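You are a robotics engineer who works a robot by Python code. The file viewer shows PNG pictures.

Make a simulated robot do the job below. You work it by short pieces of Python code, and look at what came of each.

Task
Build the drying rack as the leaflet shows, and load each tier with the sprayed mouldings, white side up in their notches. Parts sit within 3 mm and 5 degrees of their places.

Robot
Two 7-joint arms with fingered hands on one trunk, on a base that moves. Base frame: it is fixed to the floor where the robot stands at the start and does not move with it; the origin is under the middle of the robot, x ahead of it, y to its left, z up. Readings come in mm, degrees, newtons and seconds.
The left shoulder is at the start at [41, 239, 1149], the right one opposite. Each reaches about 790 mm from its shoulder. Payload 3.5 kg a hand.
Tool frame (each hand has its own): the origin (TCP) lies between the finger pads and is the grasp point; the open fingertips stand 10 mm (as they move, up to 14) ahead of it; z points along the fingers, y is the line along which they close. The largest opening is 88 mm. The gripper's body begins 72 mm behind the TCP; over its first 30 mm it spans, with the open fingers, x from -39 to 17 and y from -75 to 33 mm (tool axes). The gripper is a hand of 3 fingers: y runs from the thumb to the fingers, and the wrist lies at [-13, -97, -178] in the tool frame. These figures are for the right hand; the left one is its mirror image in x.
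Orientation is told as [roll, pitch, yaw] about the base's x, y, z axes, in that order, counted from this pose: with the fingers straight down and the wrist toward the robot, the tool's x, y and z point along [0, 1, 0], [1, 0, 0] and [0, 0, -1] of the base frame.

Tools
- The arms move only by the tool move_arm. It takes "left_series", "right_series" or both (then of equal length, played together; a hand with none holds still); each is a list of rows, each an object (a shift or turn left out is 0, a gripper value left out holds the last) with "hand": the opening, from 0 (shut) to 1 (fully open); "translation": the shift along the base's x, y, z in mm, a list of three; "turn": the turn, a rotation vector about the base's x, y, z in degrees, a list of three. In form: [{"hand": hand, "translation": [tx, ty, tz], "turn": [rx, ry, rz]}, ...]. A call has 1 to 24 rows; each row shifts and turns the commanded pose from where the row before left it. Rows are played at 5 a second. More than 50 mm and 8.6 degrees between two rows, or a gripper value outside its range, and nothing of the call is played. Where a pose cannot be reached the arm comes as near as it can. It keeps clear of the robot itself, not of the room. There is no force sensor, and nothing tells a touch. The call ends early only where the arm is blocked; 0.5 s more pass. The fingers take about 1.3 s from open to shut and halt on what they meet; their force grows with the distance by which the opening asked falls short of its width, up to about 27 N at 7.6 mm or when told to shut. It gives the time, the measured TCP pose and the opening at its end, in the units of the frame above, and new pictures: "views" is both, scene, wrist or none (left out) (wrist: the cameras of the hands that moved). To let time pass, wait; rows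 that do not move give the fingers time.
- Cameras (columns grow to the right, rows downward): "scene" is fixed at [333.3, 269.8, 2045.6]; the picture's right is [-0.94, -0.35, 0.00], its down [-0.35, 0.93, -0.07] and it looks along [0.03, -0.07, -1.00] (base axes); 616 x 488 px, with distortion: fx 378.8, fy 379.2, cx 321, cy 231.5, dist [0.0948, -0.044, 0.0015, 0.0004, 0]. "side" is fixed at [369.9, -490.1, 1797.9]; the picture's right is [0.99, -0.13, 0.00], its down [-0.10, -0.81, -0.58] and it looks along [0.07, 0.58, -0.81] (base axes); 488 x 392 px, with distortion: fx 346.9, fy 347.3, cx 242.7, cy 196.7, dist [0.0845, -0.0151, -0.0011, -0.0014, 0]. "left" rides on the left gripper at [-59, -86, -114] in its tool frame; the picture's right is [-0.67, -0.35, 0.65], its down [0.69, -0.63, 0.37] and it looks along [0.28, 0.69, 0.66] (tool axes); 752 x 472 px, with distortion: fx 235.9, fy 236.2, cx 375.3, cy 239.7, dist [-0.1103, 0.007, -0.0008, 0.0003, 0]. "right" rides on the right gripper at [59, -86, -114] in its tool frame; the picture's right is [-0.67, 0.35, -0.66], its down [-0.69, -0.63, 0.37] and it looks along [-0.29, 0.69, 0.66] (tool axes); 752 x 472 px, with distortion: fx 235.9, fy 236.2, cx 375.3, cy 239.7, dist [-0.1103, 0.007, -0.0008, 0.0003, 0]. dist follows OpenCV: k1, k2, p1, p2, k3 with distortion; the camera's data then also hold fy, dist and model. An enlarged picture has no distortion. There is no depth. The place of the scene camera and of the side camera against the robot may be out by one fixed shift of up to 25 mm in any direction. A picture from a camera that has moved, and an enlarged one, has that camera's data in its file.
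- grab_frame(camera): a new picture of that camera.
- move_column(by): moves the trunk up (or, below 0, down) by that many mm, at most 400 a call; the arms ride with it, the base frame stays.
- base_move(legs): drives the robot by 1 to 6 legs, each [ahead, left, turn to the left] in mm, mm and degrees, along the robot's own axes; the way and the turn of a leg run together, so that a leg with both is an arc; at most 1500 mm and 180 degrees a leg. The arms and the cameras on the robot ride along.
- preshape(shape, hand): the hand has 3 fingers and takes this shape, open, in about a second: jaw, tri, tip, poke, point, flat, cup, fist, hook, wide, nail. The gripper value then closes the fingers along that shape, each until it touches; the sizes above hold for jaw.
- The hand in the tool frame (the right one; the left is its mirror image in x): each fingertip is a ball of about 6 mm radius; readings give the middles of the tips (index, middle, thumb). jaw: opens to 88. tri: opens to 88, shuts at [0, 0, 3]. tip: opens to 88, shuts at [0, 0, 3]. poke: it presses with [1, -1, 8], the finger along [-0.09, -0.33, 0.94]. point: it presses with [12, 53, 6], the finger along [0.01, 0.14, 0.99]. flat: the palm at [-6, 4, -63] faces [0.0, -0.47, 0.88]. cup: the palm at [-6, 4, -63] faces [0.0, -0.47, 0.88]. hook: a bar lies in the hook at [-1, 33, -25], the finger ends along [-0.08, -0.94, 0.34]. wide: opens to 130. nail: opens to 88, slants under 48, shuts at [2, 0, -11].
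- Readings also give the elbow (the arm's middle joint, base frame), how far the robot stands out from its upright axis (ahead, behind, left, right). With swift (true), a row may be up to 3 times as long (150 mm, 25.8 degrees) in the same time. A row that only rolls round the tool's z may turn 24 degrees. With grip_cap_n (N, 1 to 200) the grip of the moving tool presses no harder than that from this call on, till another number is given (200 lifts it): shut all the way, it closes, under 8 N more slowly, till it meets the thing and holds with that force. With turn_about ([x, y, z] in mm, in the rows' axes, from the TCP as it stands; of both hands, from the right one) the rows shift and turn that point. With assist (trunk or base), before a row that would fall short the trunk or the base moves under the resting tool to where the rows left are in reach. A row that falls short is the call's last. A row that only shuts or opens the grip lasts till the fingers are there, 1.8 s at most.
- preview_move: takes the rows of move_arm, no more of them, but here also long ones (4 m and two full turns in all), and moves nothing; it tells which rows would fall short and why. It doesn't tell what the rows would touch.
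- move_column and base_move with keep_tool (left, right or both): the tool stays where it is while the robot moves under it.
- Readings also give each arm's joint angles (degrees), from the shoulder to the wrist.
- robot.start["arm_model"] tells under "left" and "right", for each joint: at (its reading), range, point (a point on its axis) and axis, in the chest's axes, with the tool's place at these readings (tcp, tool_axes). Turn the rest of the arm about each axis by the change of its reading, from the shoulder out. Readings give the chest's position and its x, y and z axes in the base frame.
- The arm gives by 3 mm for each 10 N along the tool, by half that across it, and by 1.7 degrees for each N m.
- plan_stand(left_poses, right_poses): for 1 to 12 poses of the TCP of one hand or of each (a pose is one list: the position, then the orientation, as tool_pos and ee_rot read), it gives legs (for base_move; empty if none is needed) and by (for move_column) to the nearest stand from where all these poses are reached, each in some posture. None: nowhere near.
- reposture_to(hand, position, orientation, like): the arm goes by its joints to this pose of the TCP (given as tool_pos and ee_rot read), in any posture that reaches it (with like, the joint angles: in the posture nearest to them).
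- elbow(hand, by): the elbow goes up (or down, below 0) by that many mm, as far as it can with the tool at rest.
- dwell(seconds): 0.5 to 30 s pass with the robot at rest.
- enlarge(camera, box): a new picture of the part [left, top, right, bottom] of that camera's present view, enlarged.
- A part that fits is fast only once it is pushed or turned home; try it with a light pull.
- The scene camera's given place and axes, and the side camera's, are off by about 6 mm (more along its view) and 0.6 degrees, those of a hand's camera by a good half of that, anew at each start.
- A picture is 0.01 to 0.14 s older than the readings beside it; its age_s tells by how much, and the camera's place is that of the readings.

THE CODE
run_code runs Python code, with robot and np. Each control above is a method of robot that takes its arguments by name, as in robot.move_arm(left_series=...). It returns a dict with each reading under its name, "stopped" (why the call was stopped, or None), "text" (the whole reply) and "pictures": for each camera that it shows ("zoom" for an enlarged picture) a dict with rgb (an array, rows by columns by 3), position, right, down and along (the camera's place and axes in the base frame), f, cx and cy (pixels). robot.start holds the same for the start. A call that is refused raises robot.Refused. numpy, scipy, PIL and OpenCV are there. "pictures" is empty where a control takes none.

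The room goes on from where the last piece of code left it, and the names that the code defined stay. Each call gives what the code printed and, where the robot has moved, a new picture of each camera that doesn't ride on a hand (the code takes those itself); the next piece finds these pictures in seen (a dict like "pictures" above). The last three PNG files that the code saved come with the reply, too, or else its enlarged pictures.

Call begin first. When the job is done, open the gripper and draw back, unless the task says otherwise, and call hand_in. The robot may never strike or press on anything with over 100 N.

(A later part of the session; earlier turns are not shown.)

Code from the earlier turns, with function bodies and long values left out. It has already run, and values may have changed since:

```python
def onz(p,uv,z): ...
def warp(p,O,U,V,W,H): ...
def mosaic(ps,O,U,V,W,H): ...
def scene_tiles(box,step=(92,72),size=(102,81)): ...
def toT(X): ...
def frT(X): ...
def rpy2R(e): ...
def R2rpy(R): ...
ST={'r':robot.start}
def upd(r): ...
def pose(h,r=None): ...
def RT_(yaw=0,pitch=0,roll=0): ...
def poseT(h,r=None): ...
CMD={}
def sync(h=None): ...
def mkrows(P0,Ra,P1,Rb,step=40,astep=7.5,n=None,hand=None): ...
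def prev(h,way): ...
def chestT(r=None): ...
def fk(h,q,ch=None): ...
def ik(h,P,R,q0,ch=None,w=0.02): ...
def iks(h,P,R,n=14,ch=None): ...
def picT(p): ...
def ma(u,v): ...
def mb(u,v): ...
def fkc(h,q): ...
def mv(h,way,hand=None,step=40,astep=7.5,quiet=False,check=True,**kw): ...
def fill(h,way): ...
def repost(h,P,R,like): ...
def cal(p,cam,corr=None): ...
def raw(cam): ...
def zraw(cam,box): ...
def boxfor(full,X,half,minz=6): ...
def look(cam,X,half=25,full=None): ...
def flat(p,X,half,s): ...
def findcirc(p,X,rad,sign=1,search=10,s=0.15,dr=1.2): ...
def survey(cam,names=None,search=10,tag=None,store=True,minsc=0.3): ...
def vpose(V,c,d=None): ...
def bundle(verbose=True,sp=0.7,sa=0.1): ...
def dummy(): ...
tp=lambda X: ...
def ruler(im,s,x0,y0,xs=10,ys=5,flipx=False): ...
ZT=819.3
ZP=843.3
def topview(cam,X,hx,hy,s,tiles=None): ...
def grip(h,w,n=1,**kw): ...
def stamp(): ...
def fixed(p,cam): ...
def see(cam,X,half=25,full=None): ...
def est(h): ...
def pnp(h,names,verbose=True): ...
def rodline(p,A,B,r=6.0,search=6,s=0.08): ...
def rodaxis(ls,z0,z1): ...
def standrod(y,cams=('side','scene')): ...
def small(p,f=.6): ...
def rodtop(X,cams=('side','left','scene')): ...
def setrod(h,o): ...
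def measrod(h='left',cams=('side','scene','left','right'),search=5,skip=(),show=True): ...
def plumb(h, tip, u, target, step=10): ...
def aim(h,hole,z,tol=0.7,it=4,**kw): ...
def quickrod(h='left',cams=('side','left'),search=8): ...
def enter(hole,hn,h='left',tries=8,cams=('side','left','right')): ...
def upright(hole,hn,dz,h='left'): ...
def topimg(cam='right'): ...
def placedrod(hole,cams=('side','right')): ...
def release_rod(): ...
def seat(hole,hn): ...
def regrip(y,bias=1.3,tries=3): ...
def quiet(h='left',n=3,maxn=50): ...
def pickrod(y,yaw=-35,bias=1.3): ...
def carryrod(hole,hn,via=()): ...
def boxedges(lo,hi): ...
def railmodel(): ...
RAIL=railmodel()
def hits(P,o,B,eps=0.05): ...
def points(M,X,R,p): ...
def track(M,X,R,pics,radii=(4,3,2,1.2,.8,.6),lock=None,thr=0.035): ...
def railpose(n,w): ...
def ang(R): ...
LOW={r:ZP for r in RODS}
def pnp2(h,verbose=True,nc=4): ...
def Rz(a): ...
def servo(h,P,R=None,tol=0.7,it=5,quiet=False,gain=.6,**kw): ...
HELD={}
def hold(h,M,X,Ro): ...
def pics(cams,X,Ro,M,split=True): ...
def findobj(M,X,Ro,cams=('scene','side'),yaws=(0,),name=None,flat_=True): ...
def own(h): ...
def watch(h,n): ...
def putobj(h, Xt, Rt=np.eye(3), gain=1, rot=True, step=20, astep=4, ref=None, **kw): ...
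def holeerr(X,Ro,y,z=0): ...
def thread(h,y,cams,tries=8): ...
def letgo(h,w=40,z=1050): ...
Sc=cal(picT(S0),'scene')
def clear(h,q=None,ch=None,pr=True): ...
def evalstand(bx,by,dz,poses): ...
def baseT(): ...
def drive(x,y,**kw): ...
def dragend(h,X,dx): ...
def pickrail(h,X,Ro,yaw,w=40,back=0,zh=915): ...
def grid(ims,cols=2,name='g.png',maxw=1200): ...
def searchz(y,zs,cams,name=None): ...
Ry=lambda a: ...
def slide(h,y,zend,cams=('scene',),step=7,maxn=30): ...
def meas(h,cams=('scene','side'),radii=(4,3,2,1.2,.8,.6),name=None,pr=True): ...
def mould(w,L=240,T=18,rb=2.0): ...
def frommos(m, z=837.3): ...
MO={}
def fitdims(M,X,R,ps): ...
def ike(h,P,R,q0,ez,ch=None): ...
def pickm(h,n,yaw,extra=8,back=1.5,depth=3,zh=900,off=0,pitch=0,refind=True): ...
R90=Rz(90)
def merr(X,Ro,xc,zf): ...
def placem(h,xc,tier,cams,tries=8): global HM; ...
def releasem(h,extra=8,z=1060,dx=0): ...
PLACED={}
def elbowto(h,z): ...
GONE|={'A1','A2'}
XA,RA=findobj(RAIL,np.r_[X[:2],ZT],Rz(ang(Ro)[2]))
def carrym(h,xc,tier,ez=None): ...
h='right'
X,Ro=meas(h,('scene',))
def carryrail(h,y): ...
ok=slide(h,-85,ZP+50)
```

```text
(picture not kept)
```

```python
dummy()
mv(h,(CMD[h][0]+[-.6,0,1.2],None),quiet=True)
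letgo(h,z=1060);LOW[(88,-85)]=LOW[(-88,-85)]=ZP+100
mv(h,([-140,-300,1000],RT_(10)),quiet=True)
X,Ro=findobj(RAIL,np.array([0,-85,ZP+50]),np.eye(3),cams=('scene','left'),flat_=False)
XF,RF=railpose('F1','F2');GONE|={'F1','F2'}
def tofront(X,Ro,h='right'):
    pickrail(h,X,Ro,ang(Ro)[2]-90,w=40,back=0)
    X,Ro=meas(h,('scene',))
    mv(h,(np.r_[CMD[h][0][:2],905],None),step=20,quiet=True)
    Rt=Rz(90)
    putobj(h,[-170,-270,893],Rt,step=25);putobj(h,[-168,56,893],Rt,step=25);clear(h)
    putobj(h,[-163,56,850],Rt,step=20);X,Ro=meas(h,('scene',),radii=(7,5,4,3,2,1.2,.8,.6))
    putobj(h,[-162.5,56,ZT+5],Rt,step=10);X,Ro=meas(h,('scene',))
    putobj(h,[-162.5,56,ZT],Rt,step=3,gain=.8);X,Ro=meas(h,('scene',))
    if X[2]>ZT+.8: mv(h,(CMD[h][0]+[0,0,ZT-X[2]-.3],None),quiet=True)
    grip(h,33,3);mv(h,(CMD[h][0]+[-1,0,30],None),step=10,quiet=True)
    mv(h,[([-170,56,930],None),([-170,-230,930],RT_(10)),([-60,-310,1000],RT_(55))],quiet=True);clear(h)
    return findobj(RAIL,np.r_[X[:2],ZT],Rz(ang(Ro)[2]))
XF,RF=tofront(XF,RF)
```

```text
right width 38.0 [[7.3, 26.1, 3.9], [-9.0, 25.9, 3.7], [-0.2, -27.5, 3.0]]
found [  0.68 -85.12 893.11] rpy [-0.22  0.01 -0.11] inl 0.78
right width 38.5 [[7.3, 26.1, 3.9], [-9.0, 25.9, 3.7], [-0.2, -27.5, 3.0]]
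right clear [(172, 'fing', 'rod(-88, -85)'), (180, 'palm', 'rod(-88, -85)')]
servo right [-140.3 -277.4  862.4] err [1.2 0.4 0.4] cmd- [-0.1 -0.4 -0.2] rot [-0.32  0.09  0.03] n 4
right clear [(146, 'fing', 'leaflet'), (157, 'cam', 'rod(-88, -85)')]
servo right [-141.9 -277.2  831.7] err [-0.4  0.6  0.9] cmd- [-0.1 -0.7 -0.6] rot [-0.41  0.11  0.02] n 1
right clear [(138, 'fing', 'leaflet'), (158, 'cam', 'rod(-88, -85)')]
right width 31.5 [[7.9, 20.6, 2.9], [-6.9, 21.0, 2.4], [-0.4, -20.5, 1.7]]
right width 21.6 [[7.1, 15.3, 3.2], [-7.0, 14.7, 3.2], [0.6, -16.8, 1.6]]
obj [-141.83 -279.31  832.73] rpy [ 0.9   0.47 86.04] inl 0.71 in tool [-0.9 -0.5 12.3] w 21.6
right clear [(27, 'fing', 'rod(-88, 85)'), (48, 'palm', 'rod(-88, 85)')]
obj [-163.39   55.89  850.03] rpy [ 0.18 -0.32 89.28] inl 0.73 in tool [-0.9 -1.  11.9] w 21.5
obj [-161.96   55.72  824.83] rpy [ 0.07  0.45 90.21] inl 0.76 in tool [-0.8 -0.9 12.1] w 21.5
obj [-161.82   55.71  819.23] rpy [ 0.41 -0.16 91.71] inl 0.75 in tool [-1.5 -0.7 12.6] w 19.6
right width 32.3 [[8.4, 21.6, 2.9], [-8.6, 23.2, 3.5], [-0.2, -21.8, 3.4]]
right clear [(160, 'fing', 'leaflet'), (177, 'fing', 'rod(-88, -85)')]
found [-162.18   56.13  819.16] rpy [-0.    0.01 90.91] inl 0.79
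at 672 s; pictures: scene, side, z.png
```

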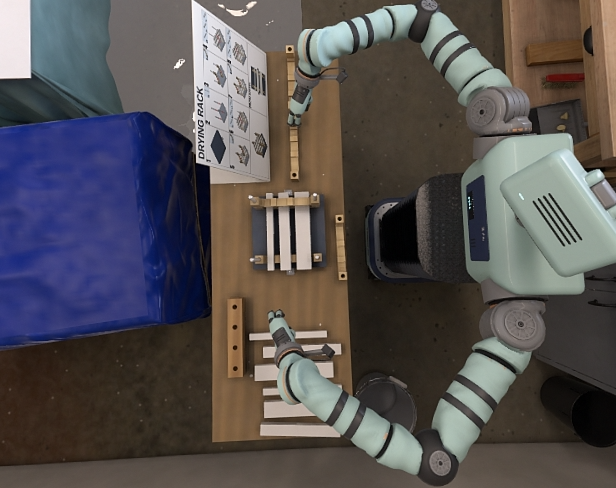

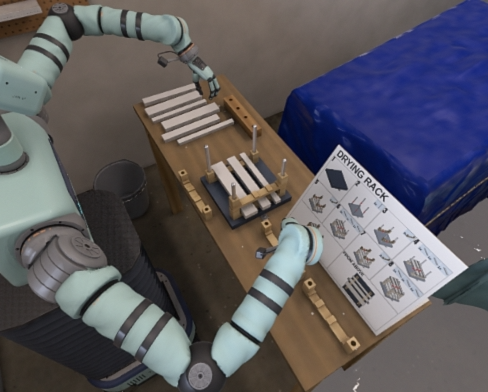

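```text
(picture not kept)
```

```python
dummy();h='left'
mv(h,[([-150,240,1000],RT_(-25)),([-172,150,930],RT_(0))]);clear(h)
mv(h,([-172,56,925],RT_(0)),quiet=True)
pickrail(h,XF,RF,ang(RF)[2]-90,w=34,back=1.0)
X,Ro=meas(h,('scene',))
if carryrail(h,85): ok=thread(h,85,('scene','side'))
```

```text
left at [-170.9  146.7  931.6] err [ 1.1 -3.3  1.6] rot [-0.1 -0.2  0.1] w 25.1 elb [-255.  429. 1212.] q [ 85.  60. -96. 139.  65. -96. 139.]
left clear [(51, 'fing', 'rod(-88, 85)'), (66, 'palm', 'rod(-88, 85)')]
left width 33.5 [[-7.0, 22.3, 3.1], [7.6, 23.0, 2.2], [-0.4, -24.2, 2.4]]
left clear [(21, 'fing', 'rod(-88, 85)'), (41, 'palm', 'rod(-88, 85)')]
servo left [-162.8   56.   860.4] err [ 0.4 -0.9 -1.6] cmd- [ 0.6  1.1 -0.1] rot [-0.07 -0.14  0.17] n 4
left clear [(17, 'fing', 'rod(-88, 85)'), (37, 'palm', 'rod(-88, 85)')]
servo left [-163.1   56.9  830.5] err [ 0.1 -0.  -0.3] cmd- [ 1.3  1.3 -0.7] rot [-0.05 -0.2   0.14] n 5
left clear [(17, 'fing', 'rod(-88, 85)'), (36, 'palm', 'rod(-88, 85)')]
left width 18.6 [[-6.8, 13.6, 4.0], [7.1, 14.5, 2.7], [0.7, -18.1, 2.1]]
obj [-164.83   57.39  833.3 ] rpy [-0.4  -0.49 89.92] inl 0.74 in tool [-0.5 -1.7 11.7] w 18.5
left clear [(93, 'fing', 'rod(88, 85)'), (94, 'fing', 'rod(-88, 85)')]
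quiet 2 [18.3, 18.3, 18.3]
obj [  -1.54   85.11 1040.81] rpy [ 1.29  1.35 -0.36] inl 0.76 in tool [-0.6 -2.1 11.4] w 18.3
0 [[-1.6, -0.5, 25.1], [-1.5, 0.6, 29.5]] [ 1.4  1.4 -0.4]
1 [[0.4, -0.8, 3.6], [0.5, 0.1, 4.2]] [-0.1  0.2 -0.3]
2 [[-0.6, -0.5, -2.2], [-0.5, -0.6, -8.7]] [-0.1 -2.1  0. ]
3 [[-0.3, -0.7, -1.6], [-0.3, -0.3, 3.1]] [-0.1  1.5 -0.1]
4 [[0.2, 0.7, 2.2], [0.2, 0.1, 3.4]] [-0.   0.4  0.2]
5 [[-0.8, -0.0, -5.6], [-0.8, -0.4, -6.1]] [-0.1 -0.2  0.1]
on the rods
at 699 s; pictures: scene, side, z.png
```

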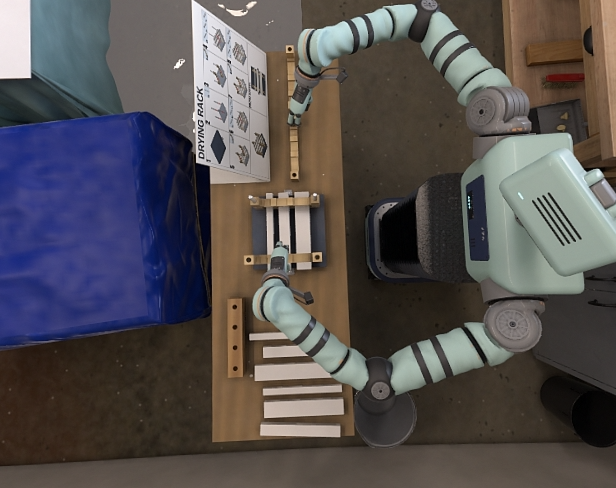

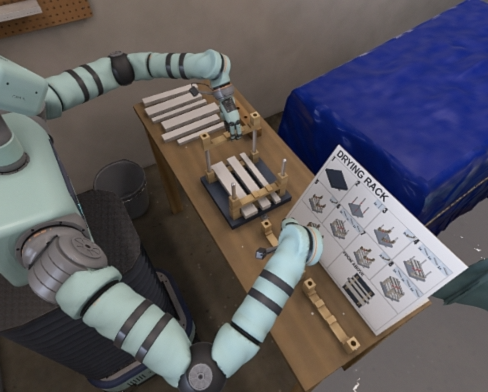

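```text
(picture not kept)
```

```python
ok=slide(h,85,ZP+50);print(ok);clear(h)
if ok:
    mv(h,(CMD[h][0]+[0,0,1.0],None),quiet=True)
    letgo(h,z=1060);LOW[(88,85)]=LOW[(-88,85)]=ZP+100
    mv(h,([-20,330,1040],RT_(-80)),quiet=True)
    X,Ro=findobj(RAIL,np.array([0,85,ZP+50]),np.eye(3),flat_=False)
    print(prev(h,[([-3,427,900],RT_(-90)),([-3,427,834],RT_(-90))])['text'][:200])
```

```text
1001(-0.3,0.3|0.5) 993(-0.1,0.5|-0.5) 987(0.5,0.5|-1.8) 987(0.3,0.5|-0.9) 980(-0.4,-0.6|1.8) 979(-0.6,-0.3|0.6) 973(0.2,-0.6|-0.1) 966(-0.1,-0.3|-0.2) 959(0.5,0.9|-0.4) 952(0.9,0.0|-0.2) 944(-0.2,0.4|-0.3) 937(-0.7,0.7|-0.0) 930(-0.2,0.2|-0.5) 924(0.3,-0.8|-1.2) 918(0.6,-0.6|-0.4) 910(-0.2,0.4|0.7) 903(-0.6,0.6|0.0) 895(0.3,0.4|0.4) 893(-0.4,0.5|0.1)
obj [ -0.38  85.53 893.3 ] [ 0.61  0.08 -0.06] [-1.33 -1.44 11.9 ]
True
left clear [(48, 'wrist', 'rod(88, 85)'), (49, 'flange', 'rod(88, 85)')]
left width 39.1 [[-8.2, 25.5, 2.8], [6.9, 25.6, 3.6], [0.1, -27.1, 3.0]]
found [ -0.1   84.99 893.17] rpy [0.18 0.03 0.06] inl 0.82
left hand would fall short: row 2 (row 2: the arm is stretched; short by 53.0 mm and 0.0 degrees; the last pose is in reach with the trunk moved by -100.0 mm; with assist the robot looks for a place f
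at 718 s; pictures: scene, side, z.png
```

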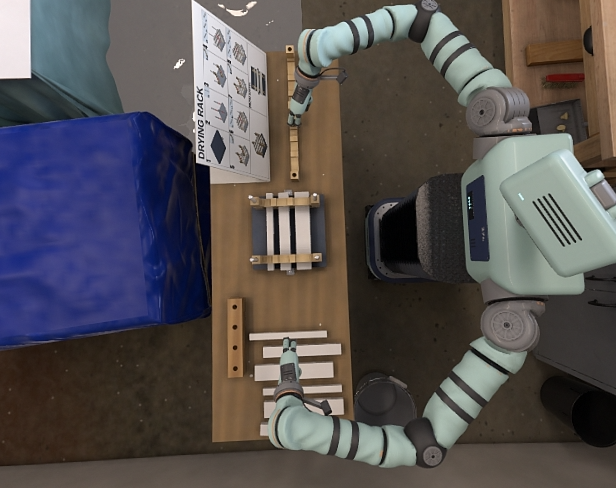

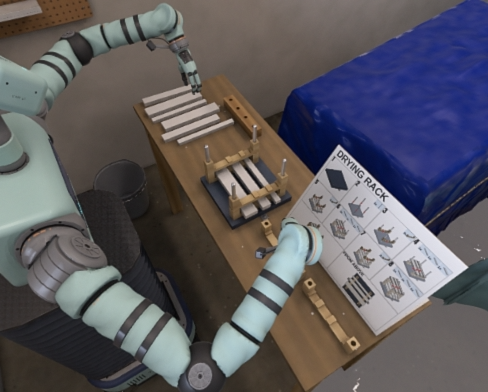

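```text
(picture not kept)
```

```python
dummy()
c0,A0=chestT();b0=baseT()[0]
poses=[('left',[-3,427,834],-90),('left',[-30,368,834],-90),('left',[12,321,832],-90),('left',[-30,534,834],-90),('left',[-17,596,834],-93),('left',[-17,596,1060],-93),('left',[-45,0,921],0),('left',[-45,0,1060],0),('left',[11,0,921],0),('left',[55,0,921],0),('left',[55,0,1060],0)]
for bx,by in((-490,90),(-480,130),(-470,200),(-470,260)): evalstand(bx,by,0,poses)
print('bucket',onz(Sc,[(382,372),(382,447),(354,410),(415,410)],280).round())
```

```text
-490 90 0 ['34/286', '37/222', '39/181', '32/385', 'X/365', 'X/393', '37/25', '37/112', '37/3', '35/31', '42/83']
-480 130 0 ['35/286', '40/222', '44/181', '32/385', '34/407', 'X/409', '31/25', '37/112', '30/3', '29/31', '36/83']
-470 200 0 ['40/286', '48/222', '51/181', '34/385', '32/448', '5/448', '18/25', '27/112', '17/3', '13/31', '21/83']
-470 260 0 ['48/286', '48/222', '58/181', '37/385', '33/448', '10/453', '4/25', '13/112', 'X/7', 'X/34', 'X/80']
bucket [[-351.  600.  280.]
 [-333.  910.  280.]
 [-219.  756.  280.]
 [-486.  763.  280.]]
at 718 s; pictures: z.png
```

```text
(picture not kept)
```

```python
dummy()
mv('right',([-190,-450,1060],RT_(55)),quiet=True);mv('left',([-90,330,1060],RT_(-80)),quiet=True)
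drive(-485,110);clear('left');clear('right')
h='left'
M,X,Ro=MO['W1'];X,Ro=findobj(M,X,Ro,cams=('scene','side'));MO['W1'][1:]=[X,Ro]
for n in('M1','N2','N3'): M,X,Ro=MO[n];MO[n][1:]=findobj(M,X,Ro,cams=('scene','side'))
```

```text
base (array([-487.5,  109.2]), np.float64(0.2963449514049792)) {'left': array([ -20.,  430., 1063.]), 'right': array([-114., -348., 1062.])} [518.0, 261.0, 571.0, 614.0]
left clear [(296, 'fing', 'rod(-88, 85)'), (302, 'fing', 'rod(88, 85)')]
right clear [(218, 'fing', 'rod(-88, -85)'), (237, 'fing', 'leaflet')]
found [ -3.19 427.65 827.55] rpy [ 5.72 -0.19 -0.04] inl 0.67
found [-29.92 367.7  829.39] rpy [0.04 0.03 0.02] inl 0.97
found [ 12.29 321.19 827.93] rpy [ 0.05 -0.03 -0.23] inl 0.99
found [-26.98 483.28 827.9 ] rpy [0.04 0.02 0.1 ] inl 0.89
at 723 s; pictures: scene, side, z.png
```

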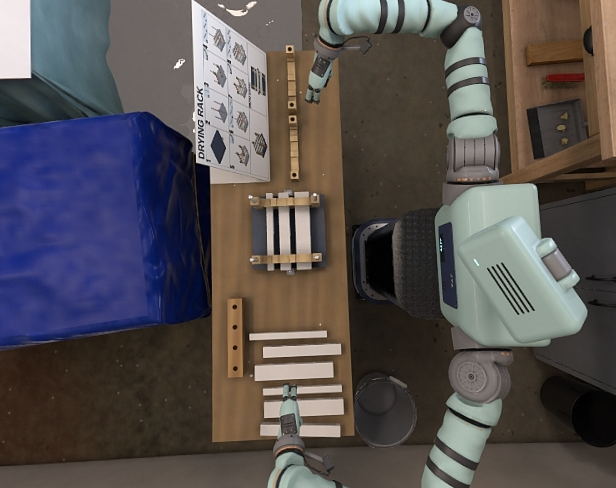

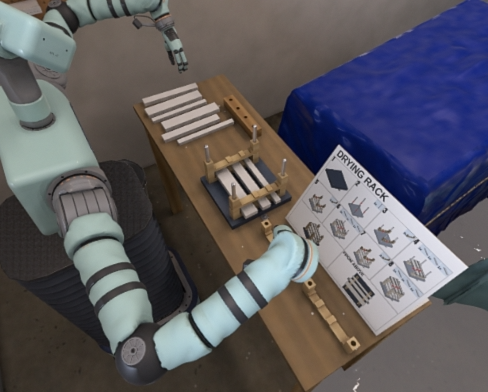

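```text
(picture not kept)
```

```python
dummy()
def refind(n,cams=('scene','left')):
    M,X,Ro=MO[n];X=np.r_[X[:2],ZT+M['hs'][2]];Ro=Rz(ang(Ro)[2]);ps=pics(cams,X,Ro,M)
    for rad in((4,3),(2,1.2),(.8,.6)):
        X,Ro,inf=track(M,X,Ro,ps,rad,lock=np.array([5,5,.01,.01,.01,5]));a=ang(Ro);z=X[2];X[2]=ZT+M['hs'][2];Ro=Rz(a[2])
    print(n,X.round(2),a.round(2),'z',z.round(1),'inl %.2f'%inf['inl']);MO[n][1:]=[X,Ro]
MO['W1'][1:]=[np.array([-3.3,427.4,829.3]),Rz(0)]
mv(h,([-3,440,930],RT_(-90)),quiet=True)
refind('W1')
pickm(h,'W1',-90,extra=8,back=1.8,depth=4.5)
carrym(h,-44.4,2,1190)
```

```text
W1 [ -3.46 427.44 829.3 ] [0.   0.14 0.04] z 829.3 inl 0.91
left width 52.6 [[-7.6, 31.9, 3.7], [6.8, 32.3, 2.4], [0.4, -33.3, 2.9]]
servo left [ -4.6 429.2 859. ] err [-1.2 -0.   1. ] cmd- [-0.4  0.4  2.6] rot [-0.07 -0.22 -0.23] n 4
left clear [(288, 'fing', 'rod(-88, 85)'), (289, 'fing', 'rod(88, 85)')]
servo left [ -3.2 430.  835.8] err [0.3 0.8 1. ] cmd- [-0.4  0.4  1.5] rot [-0.19 -0.27 -0.15] n 0
left clear [(287, 'fing', 'rod(-88, 85)'), (289, 'fing', 'rod(88, 85)')]
left width 39.6 [[-7.1, 26.0, 3.4], [6.8, 25.7, 3.5], [-0.5, -27.6, 2.2]]
obj [ -2.09 430.49 837.17] rpy [-9.04 -0.53 -0.11] inl 0.69 in tool [1.  0.9 8.8] w 39.5
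elbow [-138.  301. 1289.] [111.  20. -83.  91. 108. -98. 126.]
obj [ -46.97   -0.24 1049.76] rpy [ 9.24 -0.6  90.12] inl 0.77 in tool [-0.3 -0.9  6. ] w 39.1
elbow [-135.  294. 1276.] [110.  19. -88.  97.  94. -96. 136.]
elbow [-130.  291. 1245.] [105.  16. -92.  96.  86. -94. 137.]
obj [-42.53   0.27 964.1 ] rpy [ 0.02 -0.97 89.65] inl 0.75 in tool [-0.6 -1.   6.1] w 39.6
left clear [(59, 'flange', 'rod(-88, 85)'), (61, 'wrist', 'rod(-88, 85)')]
at 744 s; pictures: scene, side, z.png
```

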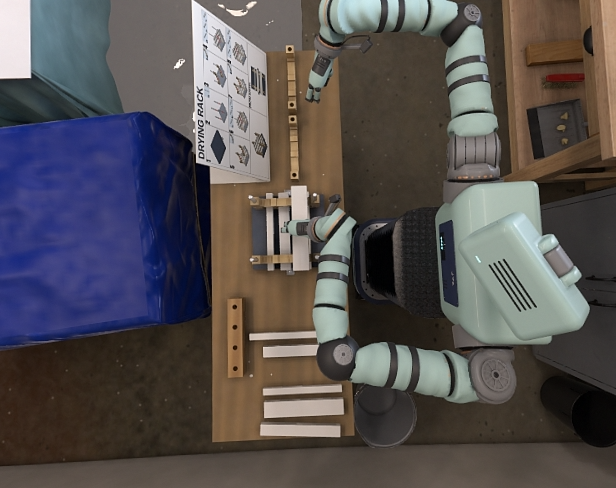

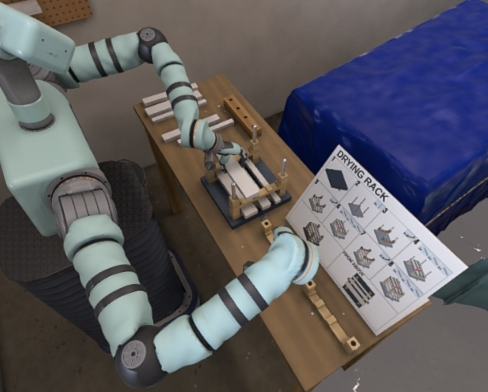

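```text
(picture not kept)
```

```python
dummy()
print(R2rpy(est(h)[1]))
def finishm(h,xc,tier,name,extra,dx,park):
    ok=placem(h,xc,tier,('scene','side'))
    if ok:
        M,X,Ro=releasem(h,extra=extra,dx=dx)
        mv(h,park,quiet=True)
        X,Ro=findobj(M,X,Ro,cams=('scene','side'),flat_=False);PLACED[name]=(M,X,Ro)
    return ok
ok=finishm(h,-44.4,2,'W2',8,0,[([-30,330,1060],RT_(-80)),([-30,400,940],RT_(-90))])
if ok:
    for n in('M1','N2'):refind(n)
```

```text
[-0.67 -0.76 -0.79]
left clear [(40, 'flange', 'rod(-88, 85)'), (40, 'wrist', 'rod(-88, 85)')]
0 [[1.3, -0.3, 23.9], [1.6, -0.3, 23.2]] roll 0.0 inl 0.62 [-0.6 -1.   5.9]
1 [[-0.2, 0.1, 14.5], [0.2, 0.1, 13.1]] roll -0.8 inl 0.65 [-0.7 -1.1  6.1]
2 [[-0.8, -0.5, 2.2], [-0.5, -0.5, 1.4]] roll -0.9 inl 0.63 [-0.7 -0.9  6.3]
3 [[0.4, 0.4, -0.6], [0.4, 0.4, -0.4]] roll -0.7 inl 0.66 [-0.5 -1.2  5.9]
left clear [(26, 'wrist', 'rod(-88, 85)'), (28, 'flange', 'rod(-88, 85)')]
left width 53.4 [[-8.3, 32.2, 3.7], [6.9, 31.7, 2.6], [-0.2, -32.9, 3.5]]
found [-44.     0.41 913.62] rpy [ 0.25 -0.04 90.  ] inl 0.78
M1 [-30.04 367.19 829.3 ] [ 0.05  0.04 -0.16] z 829.3 inl 0.92
N2 [ 12.25 321.23 827.45] [-0.78  0.   -0.22] z 827.8 inl 0.85
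at 754 s; pictures: scene, side, z.png
```

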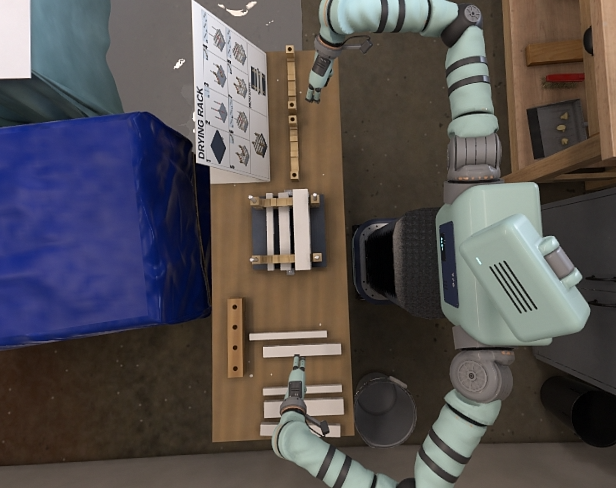

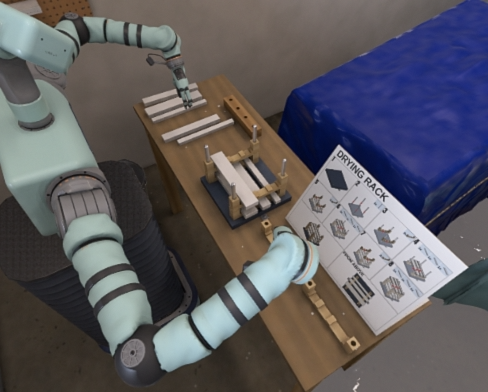

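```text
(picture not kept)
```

```python
dummy()
def carrym(h,xc,tier,ez=None):
    keep=[np.copy(x) if isinstance(x,np.ndarray) else x for x in HELD[h]]
    X,Ro=meas(h,('scene','side'))
    if abs(ang(Ro)[0])>3 or ST['inl']<.45:
        print('doubtful fit, using the nominal grip');HELD[h]=keep
    mv(h,(np.r_[CMD[h][0][:2],1062],None),step=25,quiet=True)
    P,R=est(h);yaw=np.degrees(np.arctan2(R[1,1],R[0,1]));Rt=Rz(np.round((ang(R@HELD[h][2])[2]-yaw)/90)*90)
    putobj(h,[xc,0,1052],Rt,step=25,astep=5)
    if ez: elbowto(h,ez+15)
    X,Ro=meas(h,('scene','side'),radii=(6,5,4,3,2,1.2,.8,.6))
    if abs(ang(Ro)[0])>4 or ST['inl']<.45: raise RuntimeError('check the fit')
    zt=ZP+50*(tier-1)+11+10
    if tier<2:
        putobj(h,[xc,0,zt+95],Rt,step=25)
        if ez: elbowto(h,ez+15)
        X,Ro=meas(h,('scene',),radii=(7,5,4,3,2,1.2,.8,.6),pr=False)
    putobj(h,[xc,0,zt+50],Rt,step=20)
    if ez: elbowto(h,ez)
    X,Ro=meas(h,('scene','side'),radii=(6,5,4,3,2,1.2,.8,.6));clear(h)
pickm(h,'M1',-90,extra=8,back=2.5,depth=4,off=8)
carrym(h,12.2,2,1220)
ok=finishm(h,12.2,2,'M2',6,.5,[([0,300,1060],RT_(-80)),([10,350,940],RT_(-90))])
if ok: refind('N2')
```

```text
left width 39.6 [[-6.8, 26.2, 2.7], [6.6, 25.8, 3.5], [0.1, -26.2, 3.1]]
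servo left [-21.7 371.  857.7] err [ 0.4  1.3 -0.3] cmd- [-0.2 -0.5 -0.7] rot [ 0.2   0.01 -0.1 ] n 4
left clear [(225, 'fing', 'rod(-88, 85)'), (240, 'fing', 'rod(88, 85)')]
servo left [-22.4 369.8 835.8] err [-0.3  0.1  0.5] cmd- [-0.9 -0.5 -1. ] rot [ 0.   -0.08 -0.04] n 1
left clear [(224, 'fing', 'rod(-88, 85)'), (239, 'fing', 'rod(88, 85)')]
left width 27.0 [[-7.5, 19.3, 3.8], [7.7, 18.8, 4.3], [0.3, -20.3, 1.9]]
obj [-31.1  369.28 838.31] rpy [ 0.74 -0.82 -0.34] inl 0.87 in tool [-7.9 -0.6  5.6] w 26.6
elbow [-138.  297. 1289.] [114.  21. -88.  86.  98. -92. 122.]
obj [  12.75   -7.61 1049.54] rpy [-0.47 -3.98 91.72] inl 0.68 in tool [-8.4 -0.6  6.5] w 26.2
elbow [-125.  316. 1238.] [103.  21. -92.  90.  82. -83. 126.]
obj [ 11.01   4.13 964.29] rpy [ 1.96 -1.12 88.07] inl 0.69 in tool [-7.2 -0.5  6.5] w 27.2
left clear [(53, 'fing', 'rod(88, 85)'), (54, 'wrist', 'rod(-88, 85)')]
left clear [(32, 'wrist', 'rod(-88, 85)'), (35, 'cam', 'rod(-88, -85)')]
0 [[-0.9, -0.8, 23.6], [1.6, -0.8, 25.7]] roll -0.9 inl 0.75 [-7.9 -0.4  6.8]
1 [[-0.6, -0.6, 11.8], [-0.6, -0.6, 12.0]] roll 0.0 inl 0.72 [-7.8 -0.4  6.7]
2 [[0.4, -0.5, 0.9], [0.7, -0.5, 1.0]] roll 0.9 inl 0.75 [-7.9 -0.1  6.8]
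3 [[-0.2, -0.2, -0.2], [-0.7, -0.2, -0.3]] roll -0.1 inl 0.72 [-7.5 -0.4  6.6]
left clear [(18, 'wrist', 'rod(-88, 85)'), (19, 'cam', 'rod(-88, -85)')]
left width 36.7 [[-6.5, 23.4, 3.0], [7.6, 25.3, 4.2], [0.3, -25.5, 3.0]]
found [ 11.64  -0.18 913.85] rpy [ 0.77 -0.06 89.88] inl 0.86
N2 [ 12.11 321.12 827.45] [-0.02  0.1  -0.19] z 827.9 inl 0.87
at 785 s; pictures: scene, side, z.png
```

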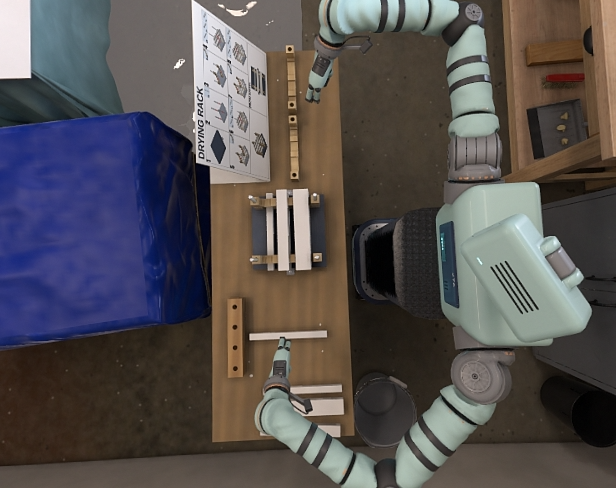

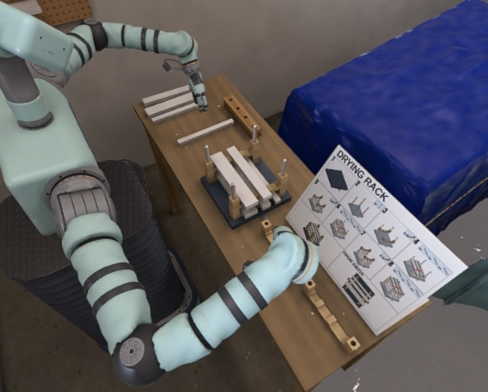

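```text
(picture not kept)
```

```python
dummy()
pickm(h,'N2',-90,extra=10,back=0.5,depth=3.5,off=0)
carrym(h,56.3,2,1220)
ok=finishm(h,56.3,2,'N2',5,1,[([-60,300,1060],RT_(-50))])
im,_=topview('scene',[0,0,920],130,150,.5)
grid([im,see('side',[0,0,900],130)],2,'a.png',1000)
```

```text
left width 30.4 [[-8.0, 21.5, 3.6], [6.7, 21.0, 2.7], [-0.4, -20.5, 2.3]]
servo left [ 12.2 321.7 857.4] err [ 0.1  0.1 -0.6] cmd- [0.8 0.  1. ] rot [0.22 0.06 0.21] n 3
left clear [(180, 'fing', 'rod(88, 85)'), (191, 'fing', 'rod(-88, 85)')]
servo left [ 11.6 321.7 832.5] err [-0.5  0.1  0.4] cmd- [-0.   0.9  0.7] rot [0.19 0.06 0.15] n 1
left clear [(180, 'fing', 'rod(88, 85)'), (191, 'fing', 'rod(-88, 85)')]
left width 16.5 [[-7.1, 13.1, 3.3], [6.6, 12.9, 2.8], [-0.3, -14.2, 1.7]]
obj [ 11.31 321.66 836.04] rpy [-1.44 -0.28 -0.64] inl 0.60 in tool [ 0.1 -0.8  4.9] w 16.5
elbow [-138.  277. 1288.] [114.  17. -91.  72. 101. -84. 109.]
obj [  54.13   -2.98 1052.56] rpy [ 3.46 -0.1  89.64] inl 0.53 in tool [-0.8 -1.8  4.6] w 16.6
elbow [-136.  273. 1248.] [107.  13. -98.  74.  87. -77. 117.]
obj [ 56.69   1.63 965.04] rpy [ 0.03 -0.31 90.3 ] inl 0.67 in tool [-0.6 -1.   5. ] w 16.6
left clear [(54, 'fing', 'rod(88, 85)'), (56, 'palm', 'rod(88, 85)')]
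left clear [(39, 'cam', 'rod(-88, -85)'), (53, 'palm', 'rod(88, 85)')]
0 [[0.3, 0.2, 24.0], [-0.7, 0.2, 24.7]] roll -0.0 inl 0.68 [-0.3 -1.3  4.8]
1 [[0.8, -0.9, 11.6], [1.5, -0.9, 11.7]] roll 0.3 inl 0.53 [-0.7 -0.3  5.3]
2 [[0.8, 1.0, 12.5], [-0.3, 1.0, 11.9]] roll -0.4 inl 0.68 [-0.5 -1.4  4.7]
3 [[-0.5, 0.5, 2.3], [-1.0, 0.5, 1.4]] roll -0.8 inl 0.67 [-0.4 -1.3  4.7]
4 [[0.2, 0.3, 0.2], [0.3, 0.3, -0.2]] roll 0.5 inl 0.71 [-0.5 -1.1  4.5]
left clear [(26, 'cam', 'rod(-88, -85)'), (53, 'fore2', 'rod(-88, 85)')]
left width 24.2 [[-6.9, 18.5, 3.7], [6.8, 17.2, 3.6], [-0.1, -18.5, 1.9]]
found [ 57.67   0.59 911.23] rpy [-6.11  0.04 90.04] inl 0.76
at 815 s; pictures: scene, side, z.png, a.png
```

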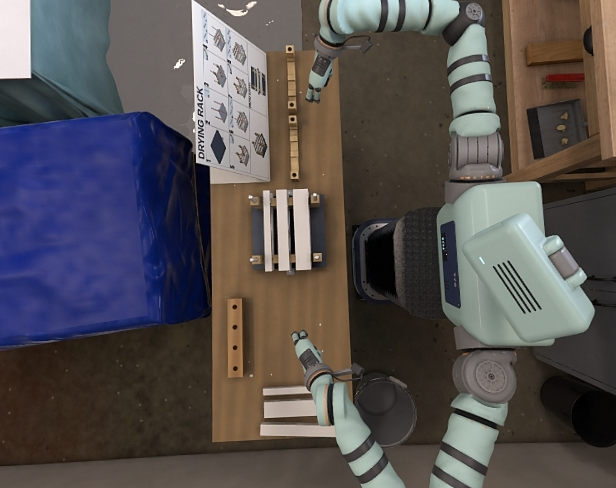

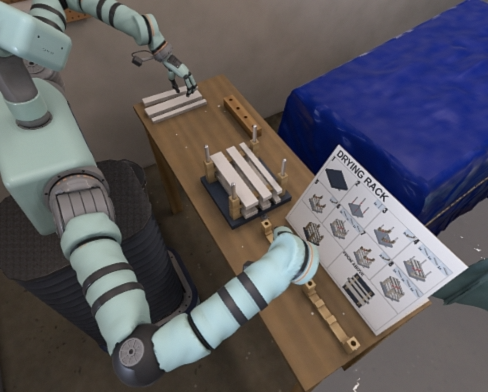

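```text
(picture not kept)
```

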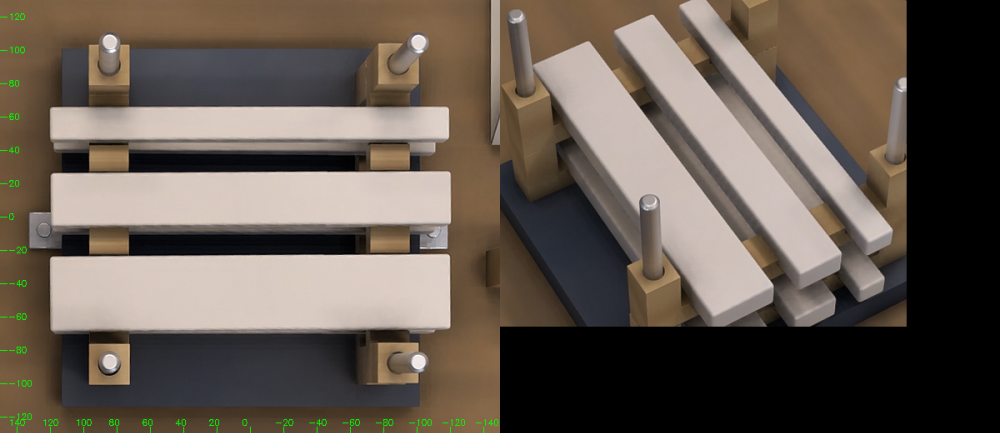

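```python
def endview(cam,y,z0=845,z1=935,s=.2):
    full=raw(cam);ps=[p for p in [see(cam,[x,y,(z0+z1)/2],52,full) for x in(-40,40)] if p is not None]
    return ruler(mosaic(ps,np.array([-90,y,z1]),np.array([s,0,0]),np.array([0,0,-s]),int(180/s),int((z1-z0)/s)),s,-90,z1,10,10)
mv(h,([30,240,900],RT_(-80,-20)));clear(h);pnp2(h)
grid([endview('left',119.5),endview('side',-119)],1,'a.png')
M,X,Ro=PLACED['N2'];X,Ro=findobj(M,np.array([56.4,.5,912.4]),R90,cams=('scene','side','left'),flat_=False);PLACED['N2']=(M,X,Ro)
```

```text
left at [ 31.6 240.6 902. ] err [1.6 0.6 2. ] rot [-0.3 -0.1 -0.1] w 25.5 elb [-220.  546. 1104.] q [ 57.  55. -62.  84. 142. -50. -58.]
left clear [(107, 'fing', 'rod(88, 85)'), (143, 'palm', 'rod(88, 85)')]
pnp left ['s1'] [(-88, 85), (88, -85), (-88, -85)] [-0.05  0.09 -0.04 -0.49 -0.46 -0.25] res 0.16
found [ 56.32   0.4  913.41] rpy [ 1.11  0.11 90.05] inl 0.85
at 816 s; pictures: scene, side, a.png
```

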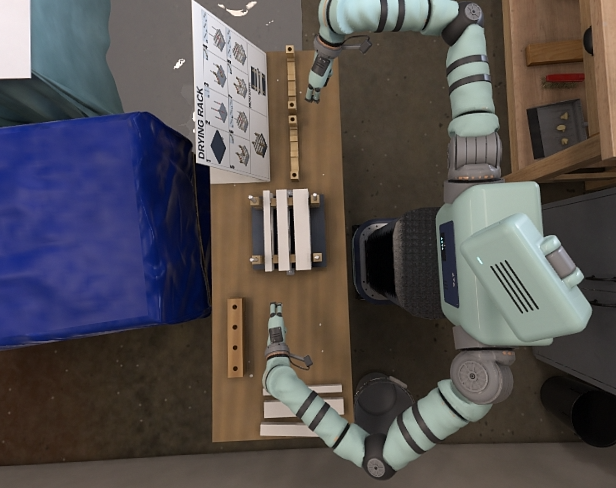

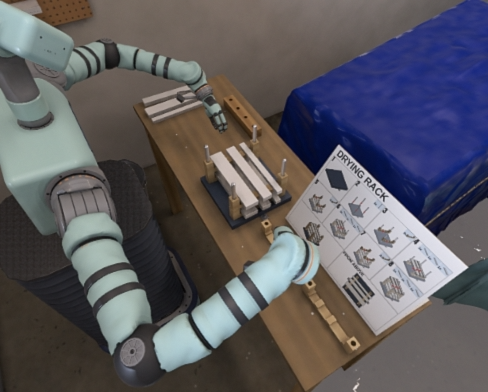

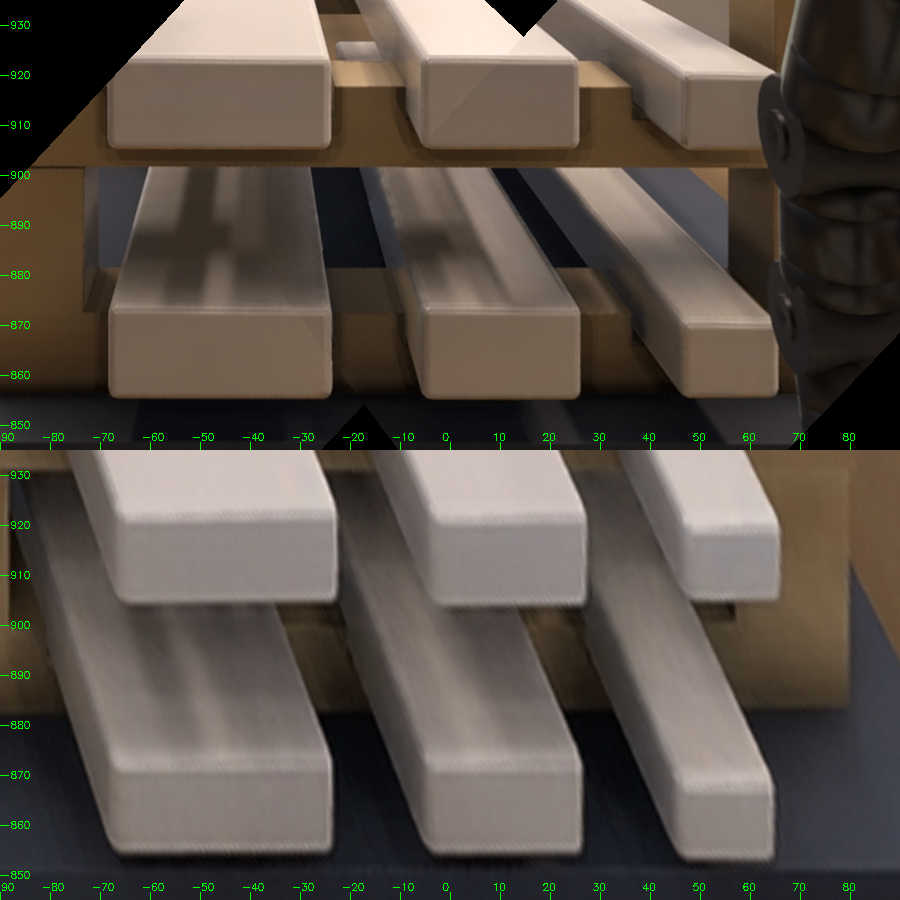

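```python
dummy()
mv('left',[([20,290,930],RT_(-80)),([20,340,1065],RT_(-55))],quiet=True)
drive(-560,12);clear('left');clear('right')
h='right'
XD,RD=railpose('D2','D1');GONE|={'D1','D2'}
XD,RD=findobj(RAIL,XD,RD,cams=('scene',))
mv(h,([-60,-270,1000],RT_(5)))
pickrail(h,XD,RD,ang(RD)[2]+90,w=40,back=0)
X,Ro=meas(h,('scene',))
if carryrail(h,-85): ok=thread(h,-85,('scene','left'))
```

```text
base (array([-555.54,   13.16]), np.float64(0.09634495140497634)) {'left': array([ -52.,  240., 1068.]), 'right': array([-186., -448., 1061.])} [546.0, 250.0, 552.0, 616.0]
left clear [(131, 'fing', 'rod(-88, 85)'), (161, 'fing', 'rod(88, 85)')]
right clear [(296, 'fing', 'leaflet'), (322, 'fing', 'rod(-88, -85)')]
found [ -25.21 -261.79  819.23] rpy [  0.09   0.   -90.13] inl 0.81
right at [ -61.4 -268.3 1001.6] err [-1.4  1.7  1.6] rot [-0.1  0.1  0.1] w 32.4 elb [-365. -487. 1150.] q [ 46.  74. -35. 118.  82. -84.  72.]
right width 38.6 [[7.7, 25.8, 3.2], [-8.2, 25.7, 2.9], [-1.3, -26.3, 2.9]]
right clear [(123, 'fing', 'leaflet'), (131, 'cam', 'rod(-88, -85)')]
servo right [ -25.9 -262.4  861.6] err [-0.7  0.1 -0.4] cmd- [-0.7 -2.3 -0.6] rot [0.05 0.08 0.02] n 3
right clear [(48, 'fing', 'leaflet'), (89, 'cam', 'rod(-88, -85)')]
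servo right [ -24.7 -263.2  830.7] err [ 0.5 -0.6 -0.1] cmd- [ 0.1 -0.9 -0.1] rot [0.06 0.12 0.04] n 3
right clear [(31, 'fing', 'leaflet'), (73, 'palm', 'leaflet')]
right width 30.2 [[8.5, 20.9, 3.6], [-7.4, 21.0, 3.5], [-0.2, -21.0, 2.1]]
right width 20.6 [[6.9, 15.8, 3.1], [-6.7, 15.8, 2.4], [-0.1, -15.6, 2.0]]
obj [ -25.16 -260.81  833.54] rpy [ -0.44  -0.58 -89.31] inl 0.64 in tool [ 0.9  0.2 12.2] w 20.6
right clear [(92, 'fing', 'rod(88, -85)'), (93, 'fing', 'rod(-88, -85)')]
quiet 2 [18.1, 18.1, 18.1]
obj [  -1.3   -81.74 1039.39] rpy [ 0.21  1.3  -1.75] inl 0.78 in tool [ 1.1 -0.  12.8] w 18.1
0 [[-1.4, 0.5, 24.0], [-1.3, 5.9, 28.3]] [ 0.2  1.4 -1.7]
1 [[0.5, 0.6, 2.5], [0.6, -3.6, 3.0]] [0.1 0.2 1.4]
2 [[-0.2, 0.8, 2.8], [-0.2, -1.7, 3.6]] [0.  0.3 0.8]
3 [[-0.3, 0.6, 3.5], [-0.3, 0.8, 3.0]] [-0.1 -0.2 -0.1]
4 [[0.6, 0.1, -5.7], [0.6, 0.4, -6.0]] [-0.2 -0.1 -0.1]
on the rods
at 844 s; pictures: scene, side, z.png
```

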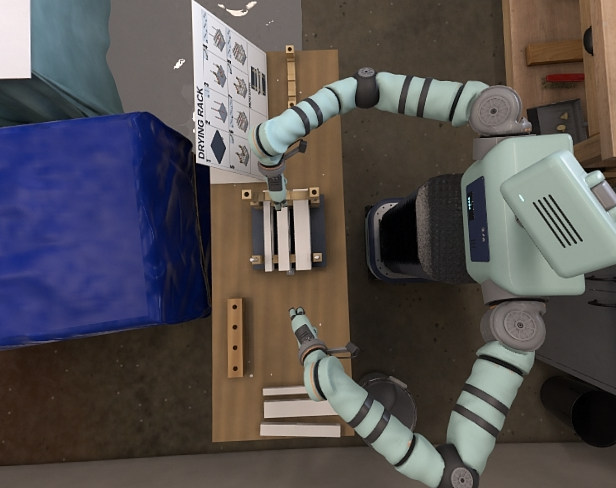

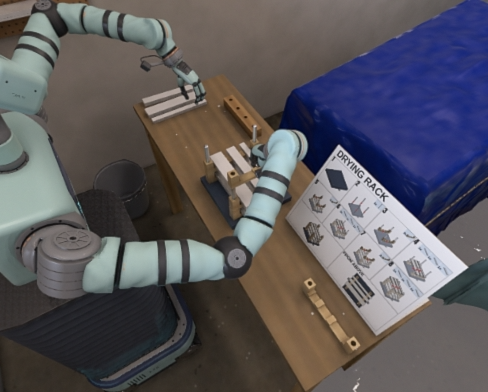

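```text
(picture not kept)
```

```python
ok=slide(h,-85,ZP+100);print(ok);clear(h)
if ok:
    mv(h,(CMD[h][0]+[0,0,1.0],None),quiet=True)
    letgo(h,z=1060);LOW[(88,-85)]=LOW[(-88,-85)]=ZP+145
    mv(h,([-100,-400,1000],RT_(5)),quiet=True)
    X,Ro=findobj(RAIL,np.array([0,-85,ZP+100]),np.eye(3),cams=('scene','left'),flat_=False)
    XE,RE=railpose('E1','E2');GONE|={'E1','E2'}
    XE,RE=findobj(RAIL,XE,RE,cams=('scene','right'))
```

```text
1000(-0.0,-0.5|-0.1) 993(0.6,0.8|-0.2) 986(-0.5,-0.2|-0.1) 979(0.4,0.4|-1.4) 979(0.2,-0.3|-0.2) 973(0.3,0.2|-0.2) 967(0.1,-0.5|0.4) 960(-0.7,-0.4|0.0) 953(-0.3,-0.4|-0.5) 946(0.9,0.1|-1.1) 942(1.0,-0.2|-0.3)
obj [  1.01 -85.21 942.5 ] [ 0.12 -0.31 -0.41] [ 0.86  0.72 13.03]
True
right clear [(55, 'palm', 'rod(88, -85)'), (65, 'fing', 'rod(88, -85)')]
right width 39.7 [[6.2, 26.4, 3.2], [-7.1, 26.1, 2.4], [0.1, -27.0, 2.7]]
found [ -0.57 -85.49 943.89] rpy [-0.22  0.14 -0.03] inl 0.78
found [ -24.98 -483.45  819.63] rpy [-0.08 -0.03 90.02] inl 0.74
at 858 s; pictures: scene, side, z.png
```

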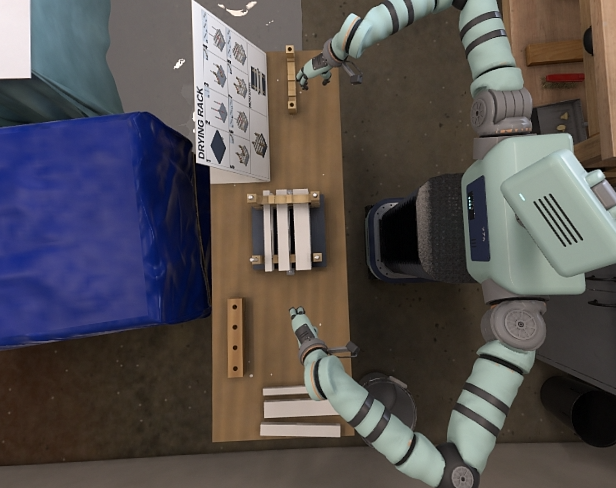

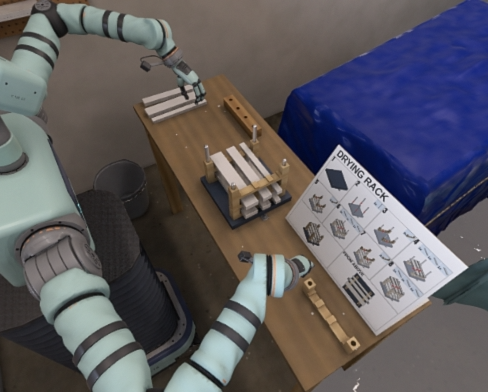

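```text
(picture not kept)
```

```python
dummy()
XE,RE=tofront(XE,RE)
h='left'
mv(h,[([-150,240,1000],RT_(-25)),([-172,150,930],RT_(0))],quiet=True);clear(h)
mv(h,([-172,56,925],RT_(0)),quiet=True)
pickrail(h,XE,RE,ang(RE)[2]-90,w=34,back=1.0)
X,Ro=meas(h,('scene',))
if carryrail(h,85): ok=thread(h,85,('scene','side'))
```

```text
right width 39.7 [[6.2, 26.4, 3.2], [-7.1, 26.1, 2.4], [0.1, -27.0, 2.7]]
right clear [(110, 'fing', 'leaflet'), (153, 'palm', 'leaflet')]
servo right [ -25.8 -482.8  862.1] err [-0.9 -0.2  0.1] cmd- [-1.1 -2.2  0.1] rot [ 0.01 -0.16  0.14] n 3
right clear [(41, 'fing', 'leaflet'), (83, 'palm', 'leaflet')]
servo right [ -25.1 -482.3  831.2] err [-0.1  0.3  0.4] cmd- [ 0.2 -1.8 -1.1] rot [ 0.07 -0.16  0.08] n 3
right clear [(24, 'fing', 'leaflet'), (66, 'palm', 'leaflet')]
right width 29.2 [[6.9, 20.3, 2.9], [-7.6, 20.7, 3.0], [-0.5, -19.8, 2.3]]
right width 21.0 [[6.9, 15.7, 3.0], [-6.7, 15.5, 2.9], [0.7, -16.3, 2.0]]
obj [ -25.92 -483.25  832.87] rpy [ 0.28  0.87 88.84] inl 0.70 in tool [-1.3  0.1 11.8] w 21.0
right clear [(22, 'fing', 'rod(-88, 85)'), (42, 'palm', 'rod(-88, 85)')]
obj [-163.1    55.29  849.38] rpy [ 1.35 -1.24 90.47] inl 0.75 in tool [-1.7  0.1 11.8] w 21.3
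obj [-164.81   53.47  826.57] rpy [-1.39 -1.51 92.65] inl 0.70 in tool [-1.6 -0.4 11.8] w 21.0
obj [-162.52   56.76  820.13] rpy [-0.6  -0.21 89.57] inl 0.62 in tool [-1.2 -0.5 11.8] w 20.4
right width 31.1 [[7.2, 21.6, 2.3], [-7.7, 22.1, 4.0], [0.5, -22.8, 2.5]]
right clear [(161, 'fing', 'leaflet'), (173, 'fing', 'rod(-88, -85)')]
found [-162.95   56.35  819.19] rpy [-0.01 -0.   89.02] inl 0.83
left clear [(53, 'fing', 'rod(-88, 85)'), (67, 'palm', 'rod(-88, 85)')]
left width 33.5 [[-6.7, 22.6, 3.5], [7.6, 22.3, 3.8], [-0.1, -23.0, 1.7]]
left clear [(21, 'fing', 'rod(-88, 85)'), (40, 'palm', 'rod(-88, 85)')]
servo left [-163.7   57.6  862.2] err [0.2 0.4 0.2] cmd- [-0.   1.1  0.1] rot [-0.04  0.18  0.25] n 4
left clear [(19, 'fing', 'rod(-88, 85)'), (38, 'palm', 'rod(-88, 85)')]
servo left [-164.1   57.1  830.1] err [-0.2 -0.1 -0.7] cmd- [-0.9 -0.   0.5] rot [-0.06  0.2   0.25] n 1
left clear [(18, 'fing', 'rod(-88, 85)'), (37, 'palm', 'rod(-88, 85)')]
left width 20.1 [[-7.5, 14.0, 3.3], [7.2, 15.2, 3.1], [0.0, -18.4, 2.2]]
obj [-167.07   55.62  833.79] rpy [-0.39  0.29 88.39] inl 0.76 in tool [-0.9 -1.5 11.7] w 20.1
left clear [(92, 'fing', 'rod(88, 85)'), (95, 'fing', 'rod(-88, 85)')]
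not quiet 5 [19.4, 19.4, 18.9, 19.0, 19.0, 20.0]
obj [  -0.25   84.65 1041.12] rpy [ 1.04 -1.6  -0.3 ] inl 0.71 in tool [-1.5 -1.5 11.5] w 20.0
0 [[-0.2, -0.8, 30.2], [-0.2, 0.1, 25.2]] [ 1.1 -1.6 -0.3]
1 [[1.4, 0.4, 1.7], [1.4, 2.4, 2.3]] [ 0.3  0.2 -0.7]
2 [[-1.5, -0.4, 3.2], [-1.5, -0.0, 3.8]] [-0.3  0.2 -0.1]
3 [[-0.1, -0.1, 2.8], [-0.1, 0.5, 2.2]] [-0.2 -0.2 -0.2]
4 [[0.6, -0.5, -5.4], [0.6, -0.2, -3.9]] [-0.1  0.5 -0.1]
on the rods
at 914 s; pictures: scene, side, z.png
```

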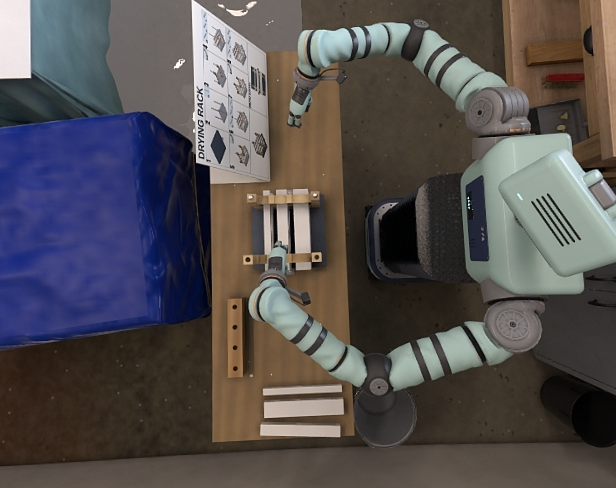

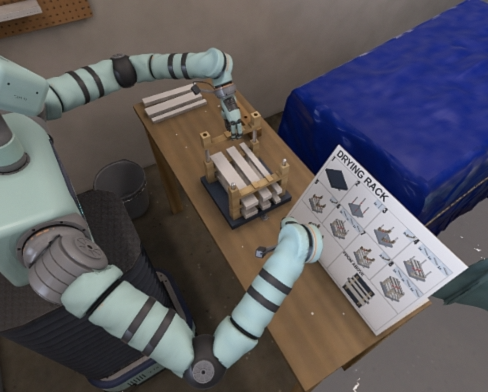

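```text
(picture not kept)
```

```python
ok=slide(h,85,ZP+100);print(ok);clear(h)
if ok:
    mv(h,(CMD[h][0]+[0,0,1.0],None),quiet=True)
    letgo(h,z=1060);LOW[(88,85)]=LOW[(-88,85)]=ZP+145
    mv(h,([-90,330,1060],RT_(-80)),quiet=True)
    mv('right',([-200,-480,1060],RT_(55)),quiet=True)
    for y in(85,-85): X,Ro=findobj(RAIL,np.array([0,y,ZP+100]),np.eye(3),flat_=False)
    c0,A0=chestT();b0=baseT()[0]
    poses=[('left',[-30,534,834],-90),('left',[-17,596,834],-93),('left',[-17,596,900],-93),('left',[-17,450,1060],-93),('left',[-45,0,971],0),('left',[-45,0,1060],0),('left',[11,0,971],0),('left',[55,0,971],0),('left',[55,0,1060],0)]
    for bx,by in((-480,150),(-470,175),(-460,175)): evalstand(bx,by,0,poses)
```

```text
1001(0.5,-0.2|0.1) 995(0.1,-0.2|2.1) 995(0.5,-0.0|0.8) 988(-0.3,-0.1|-1.1) 983(-0.0,0.1|0.3) 974(0.9,-0.3|-0.4) 966(-0.0,0.6|-0.8) 959(-0.3,0.7|-0.2) 950(-0.2,0.5|-0.2) 947(-0.3,-0.9|-0.3) 943(-0.1,-0.6|0.0)
obj [ -0.09  84.42 942.9 ] [-0.07  0.    0.01] [-1.19 -1.49 11.4 ]
True
left clear [(57, 'palm', 'rod(88, 85)'), (64, 'palm', 'rod(-88, 85)')]
left width 39.5 [[-7.5, 26.5, 3.0], [6.7, 25.9, 3.2], [0.4, -27.6, 1.4]]
found [ -0.01  84.48 943.12] rpy [0.18 0.08 0.06] inl 0.82
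found [ -0.61 -85.56 943.08] rpy [-0.05 -0.03  0.03] inl 0.86
-480 150 0 ['33/385', '33/423', '24/425', '14/312', '32/60', '36/112', '31/47', '28/56', '32/83']
-470 175 0 ['33/385', '32/435', '24/435', '16/312', '27/60', '32/112', '26/47', '23/56', '27/83']
-460 175 0 ['33/385', '30/429', '24/428', '16/312', '27/60', '32/112', '26/47', '24/56', '28/83']
at 931 s; pictures: scene, side, z.png
```

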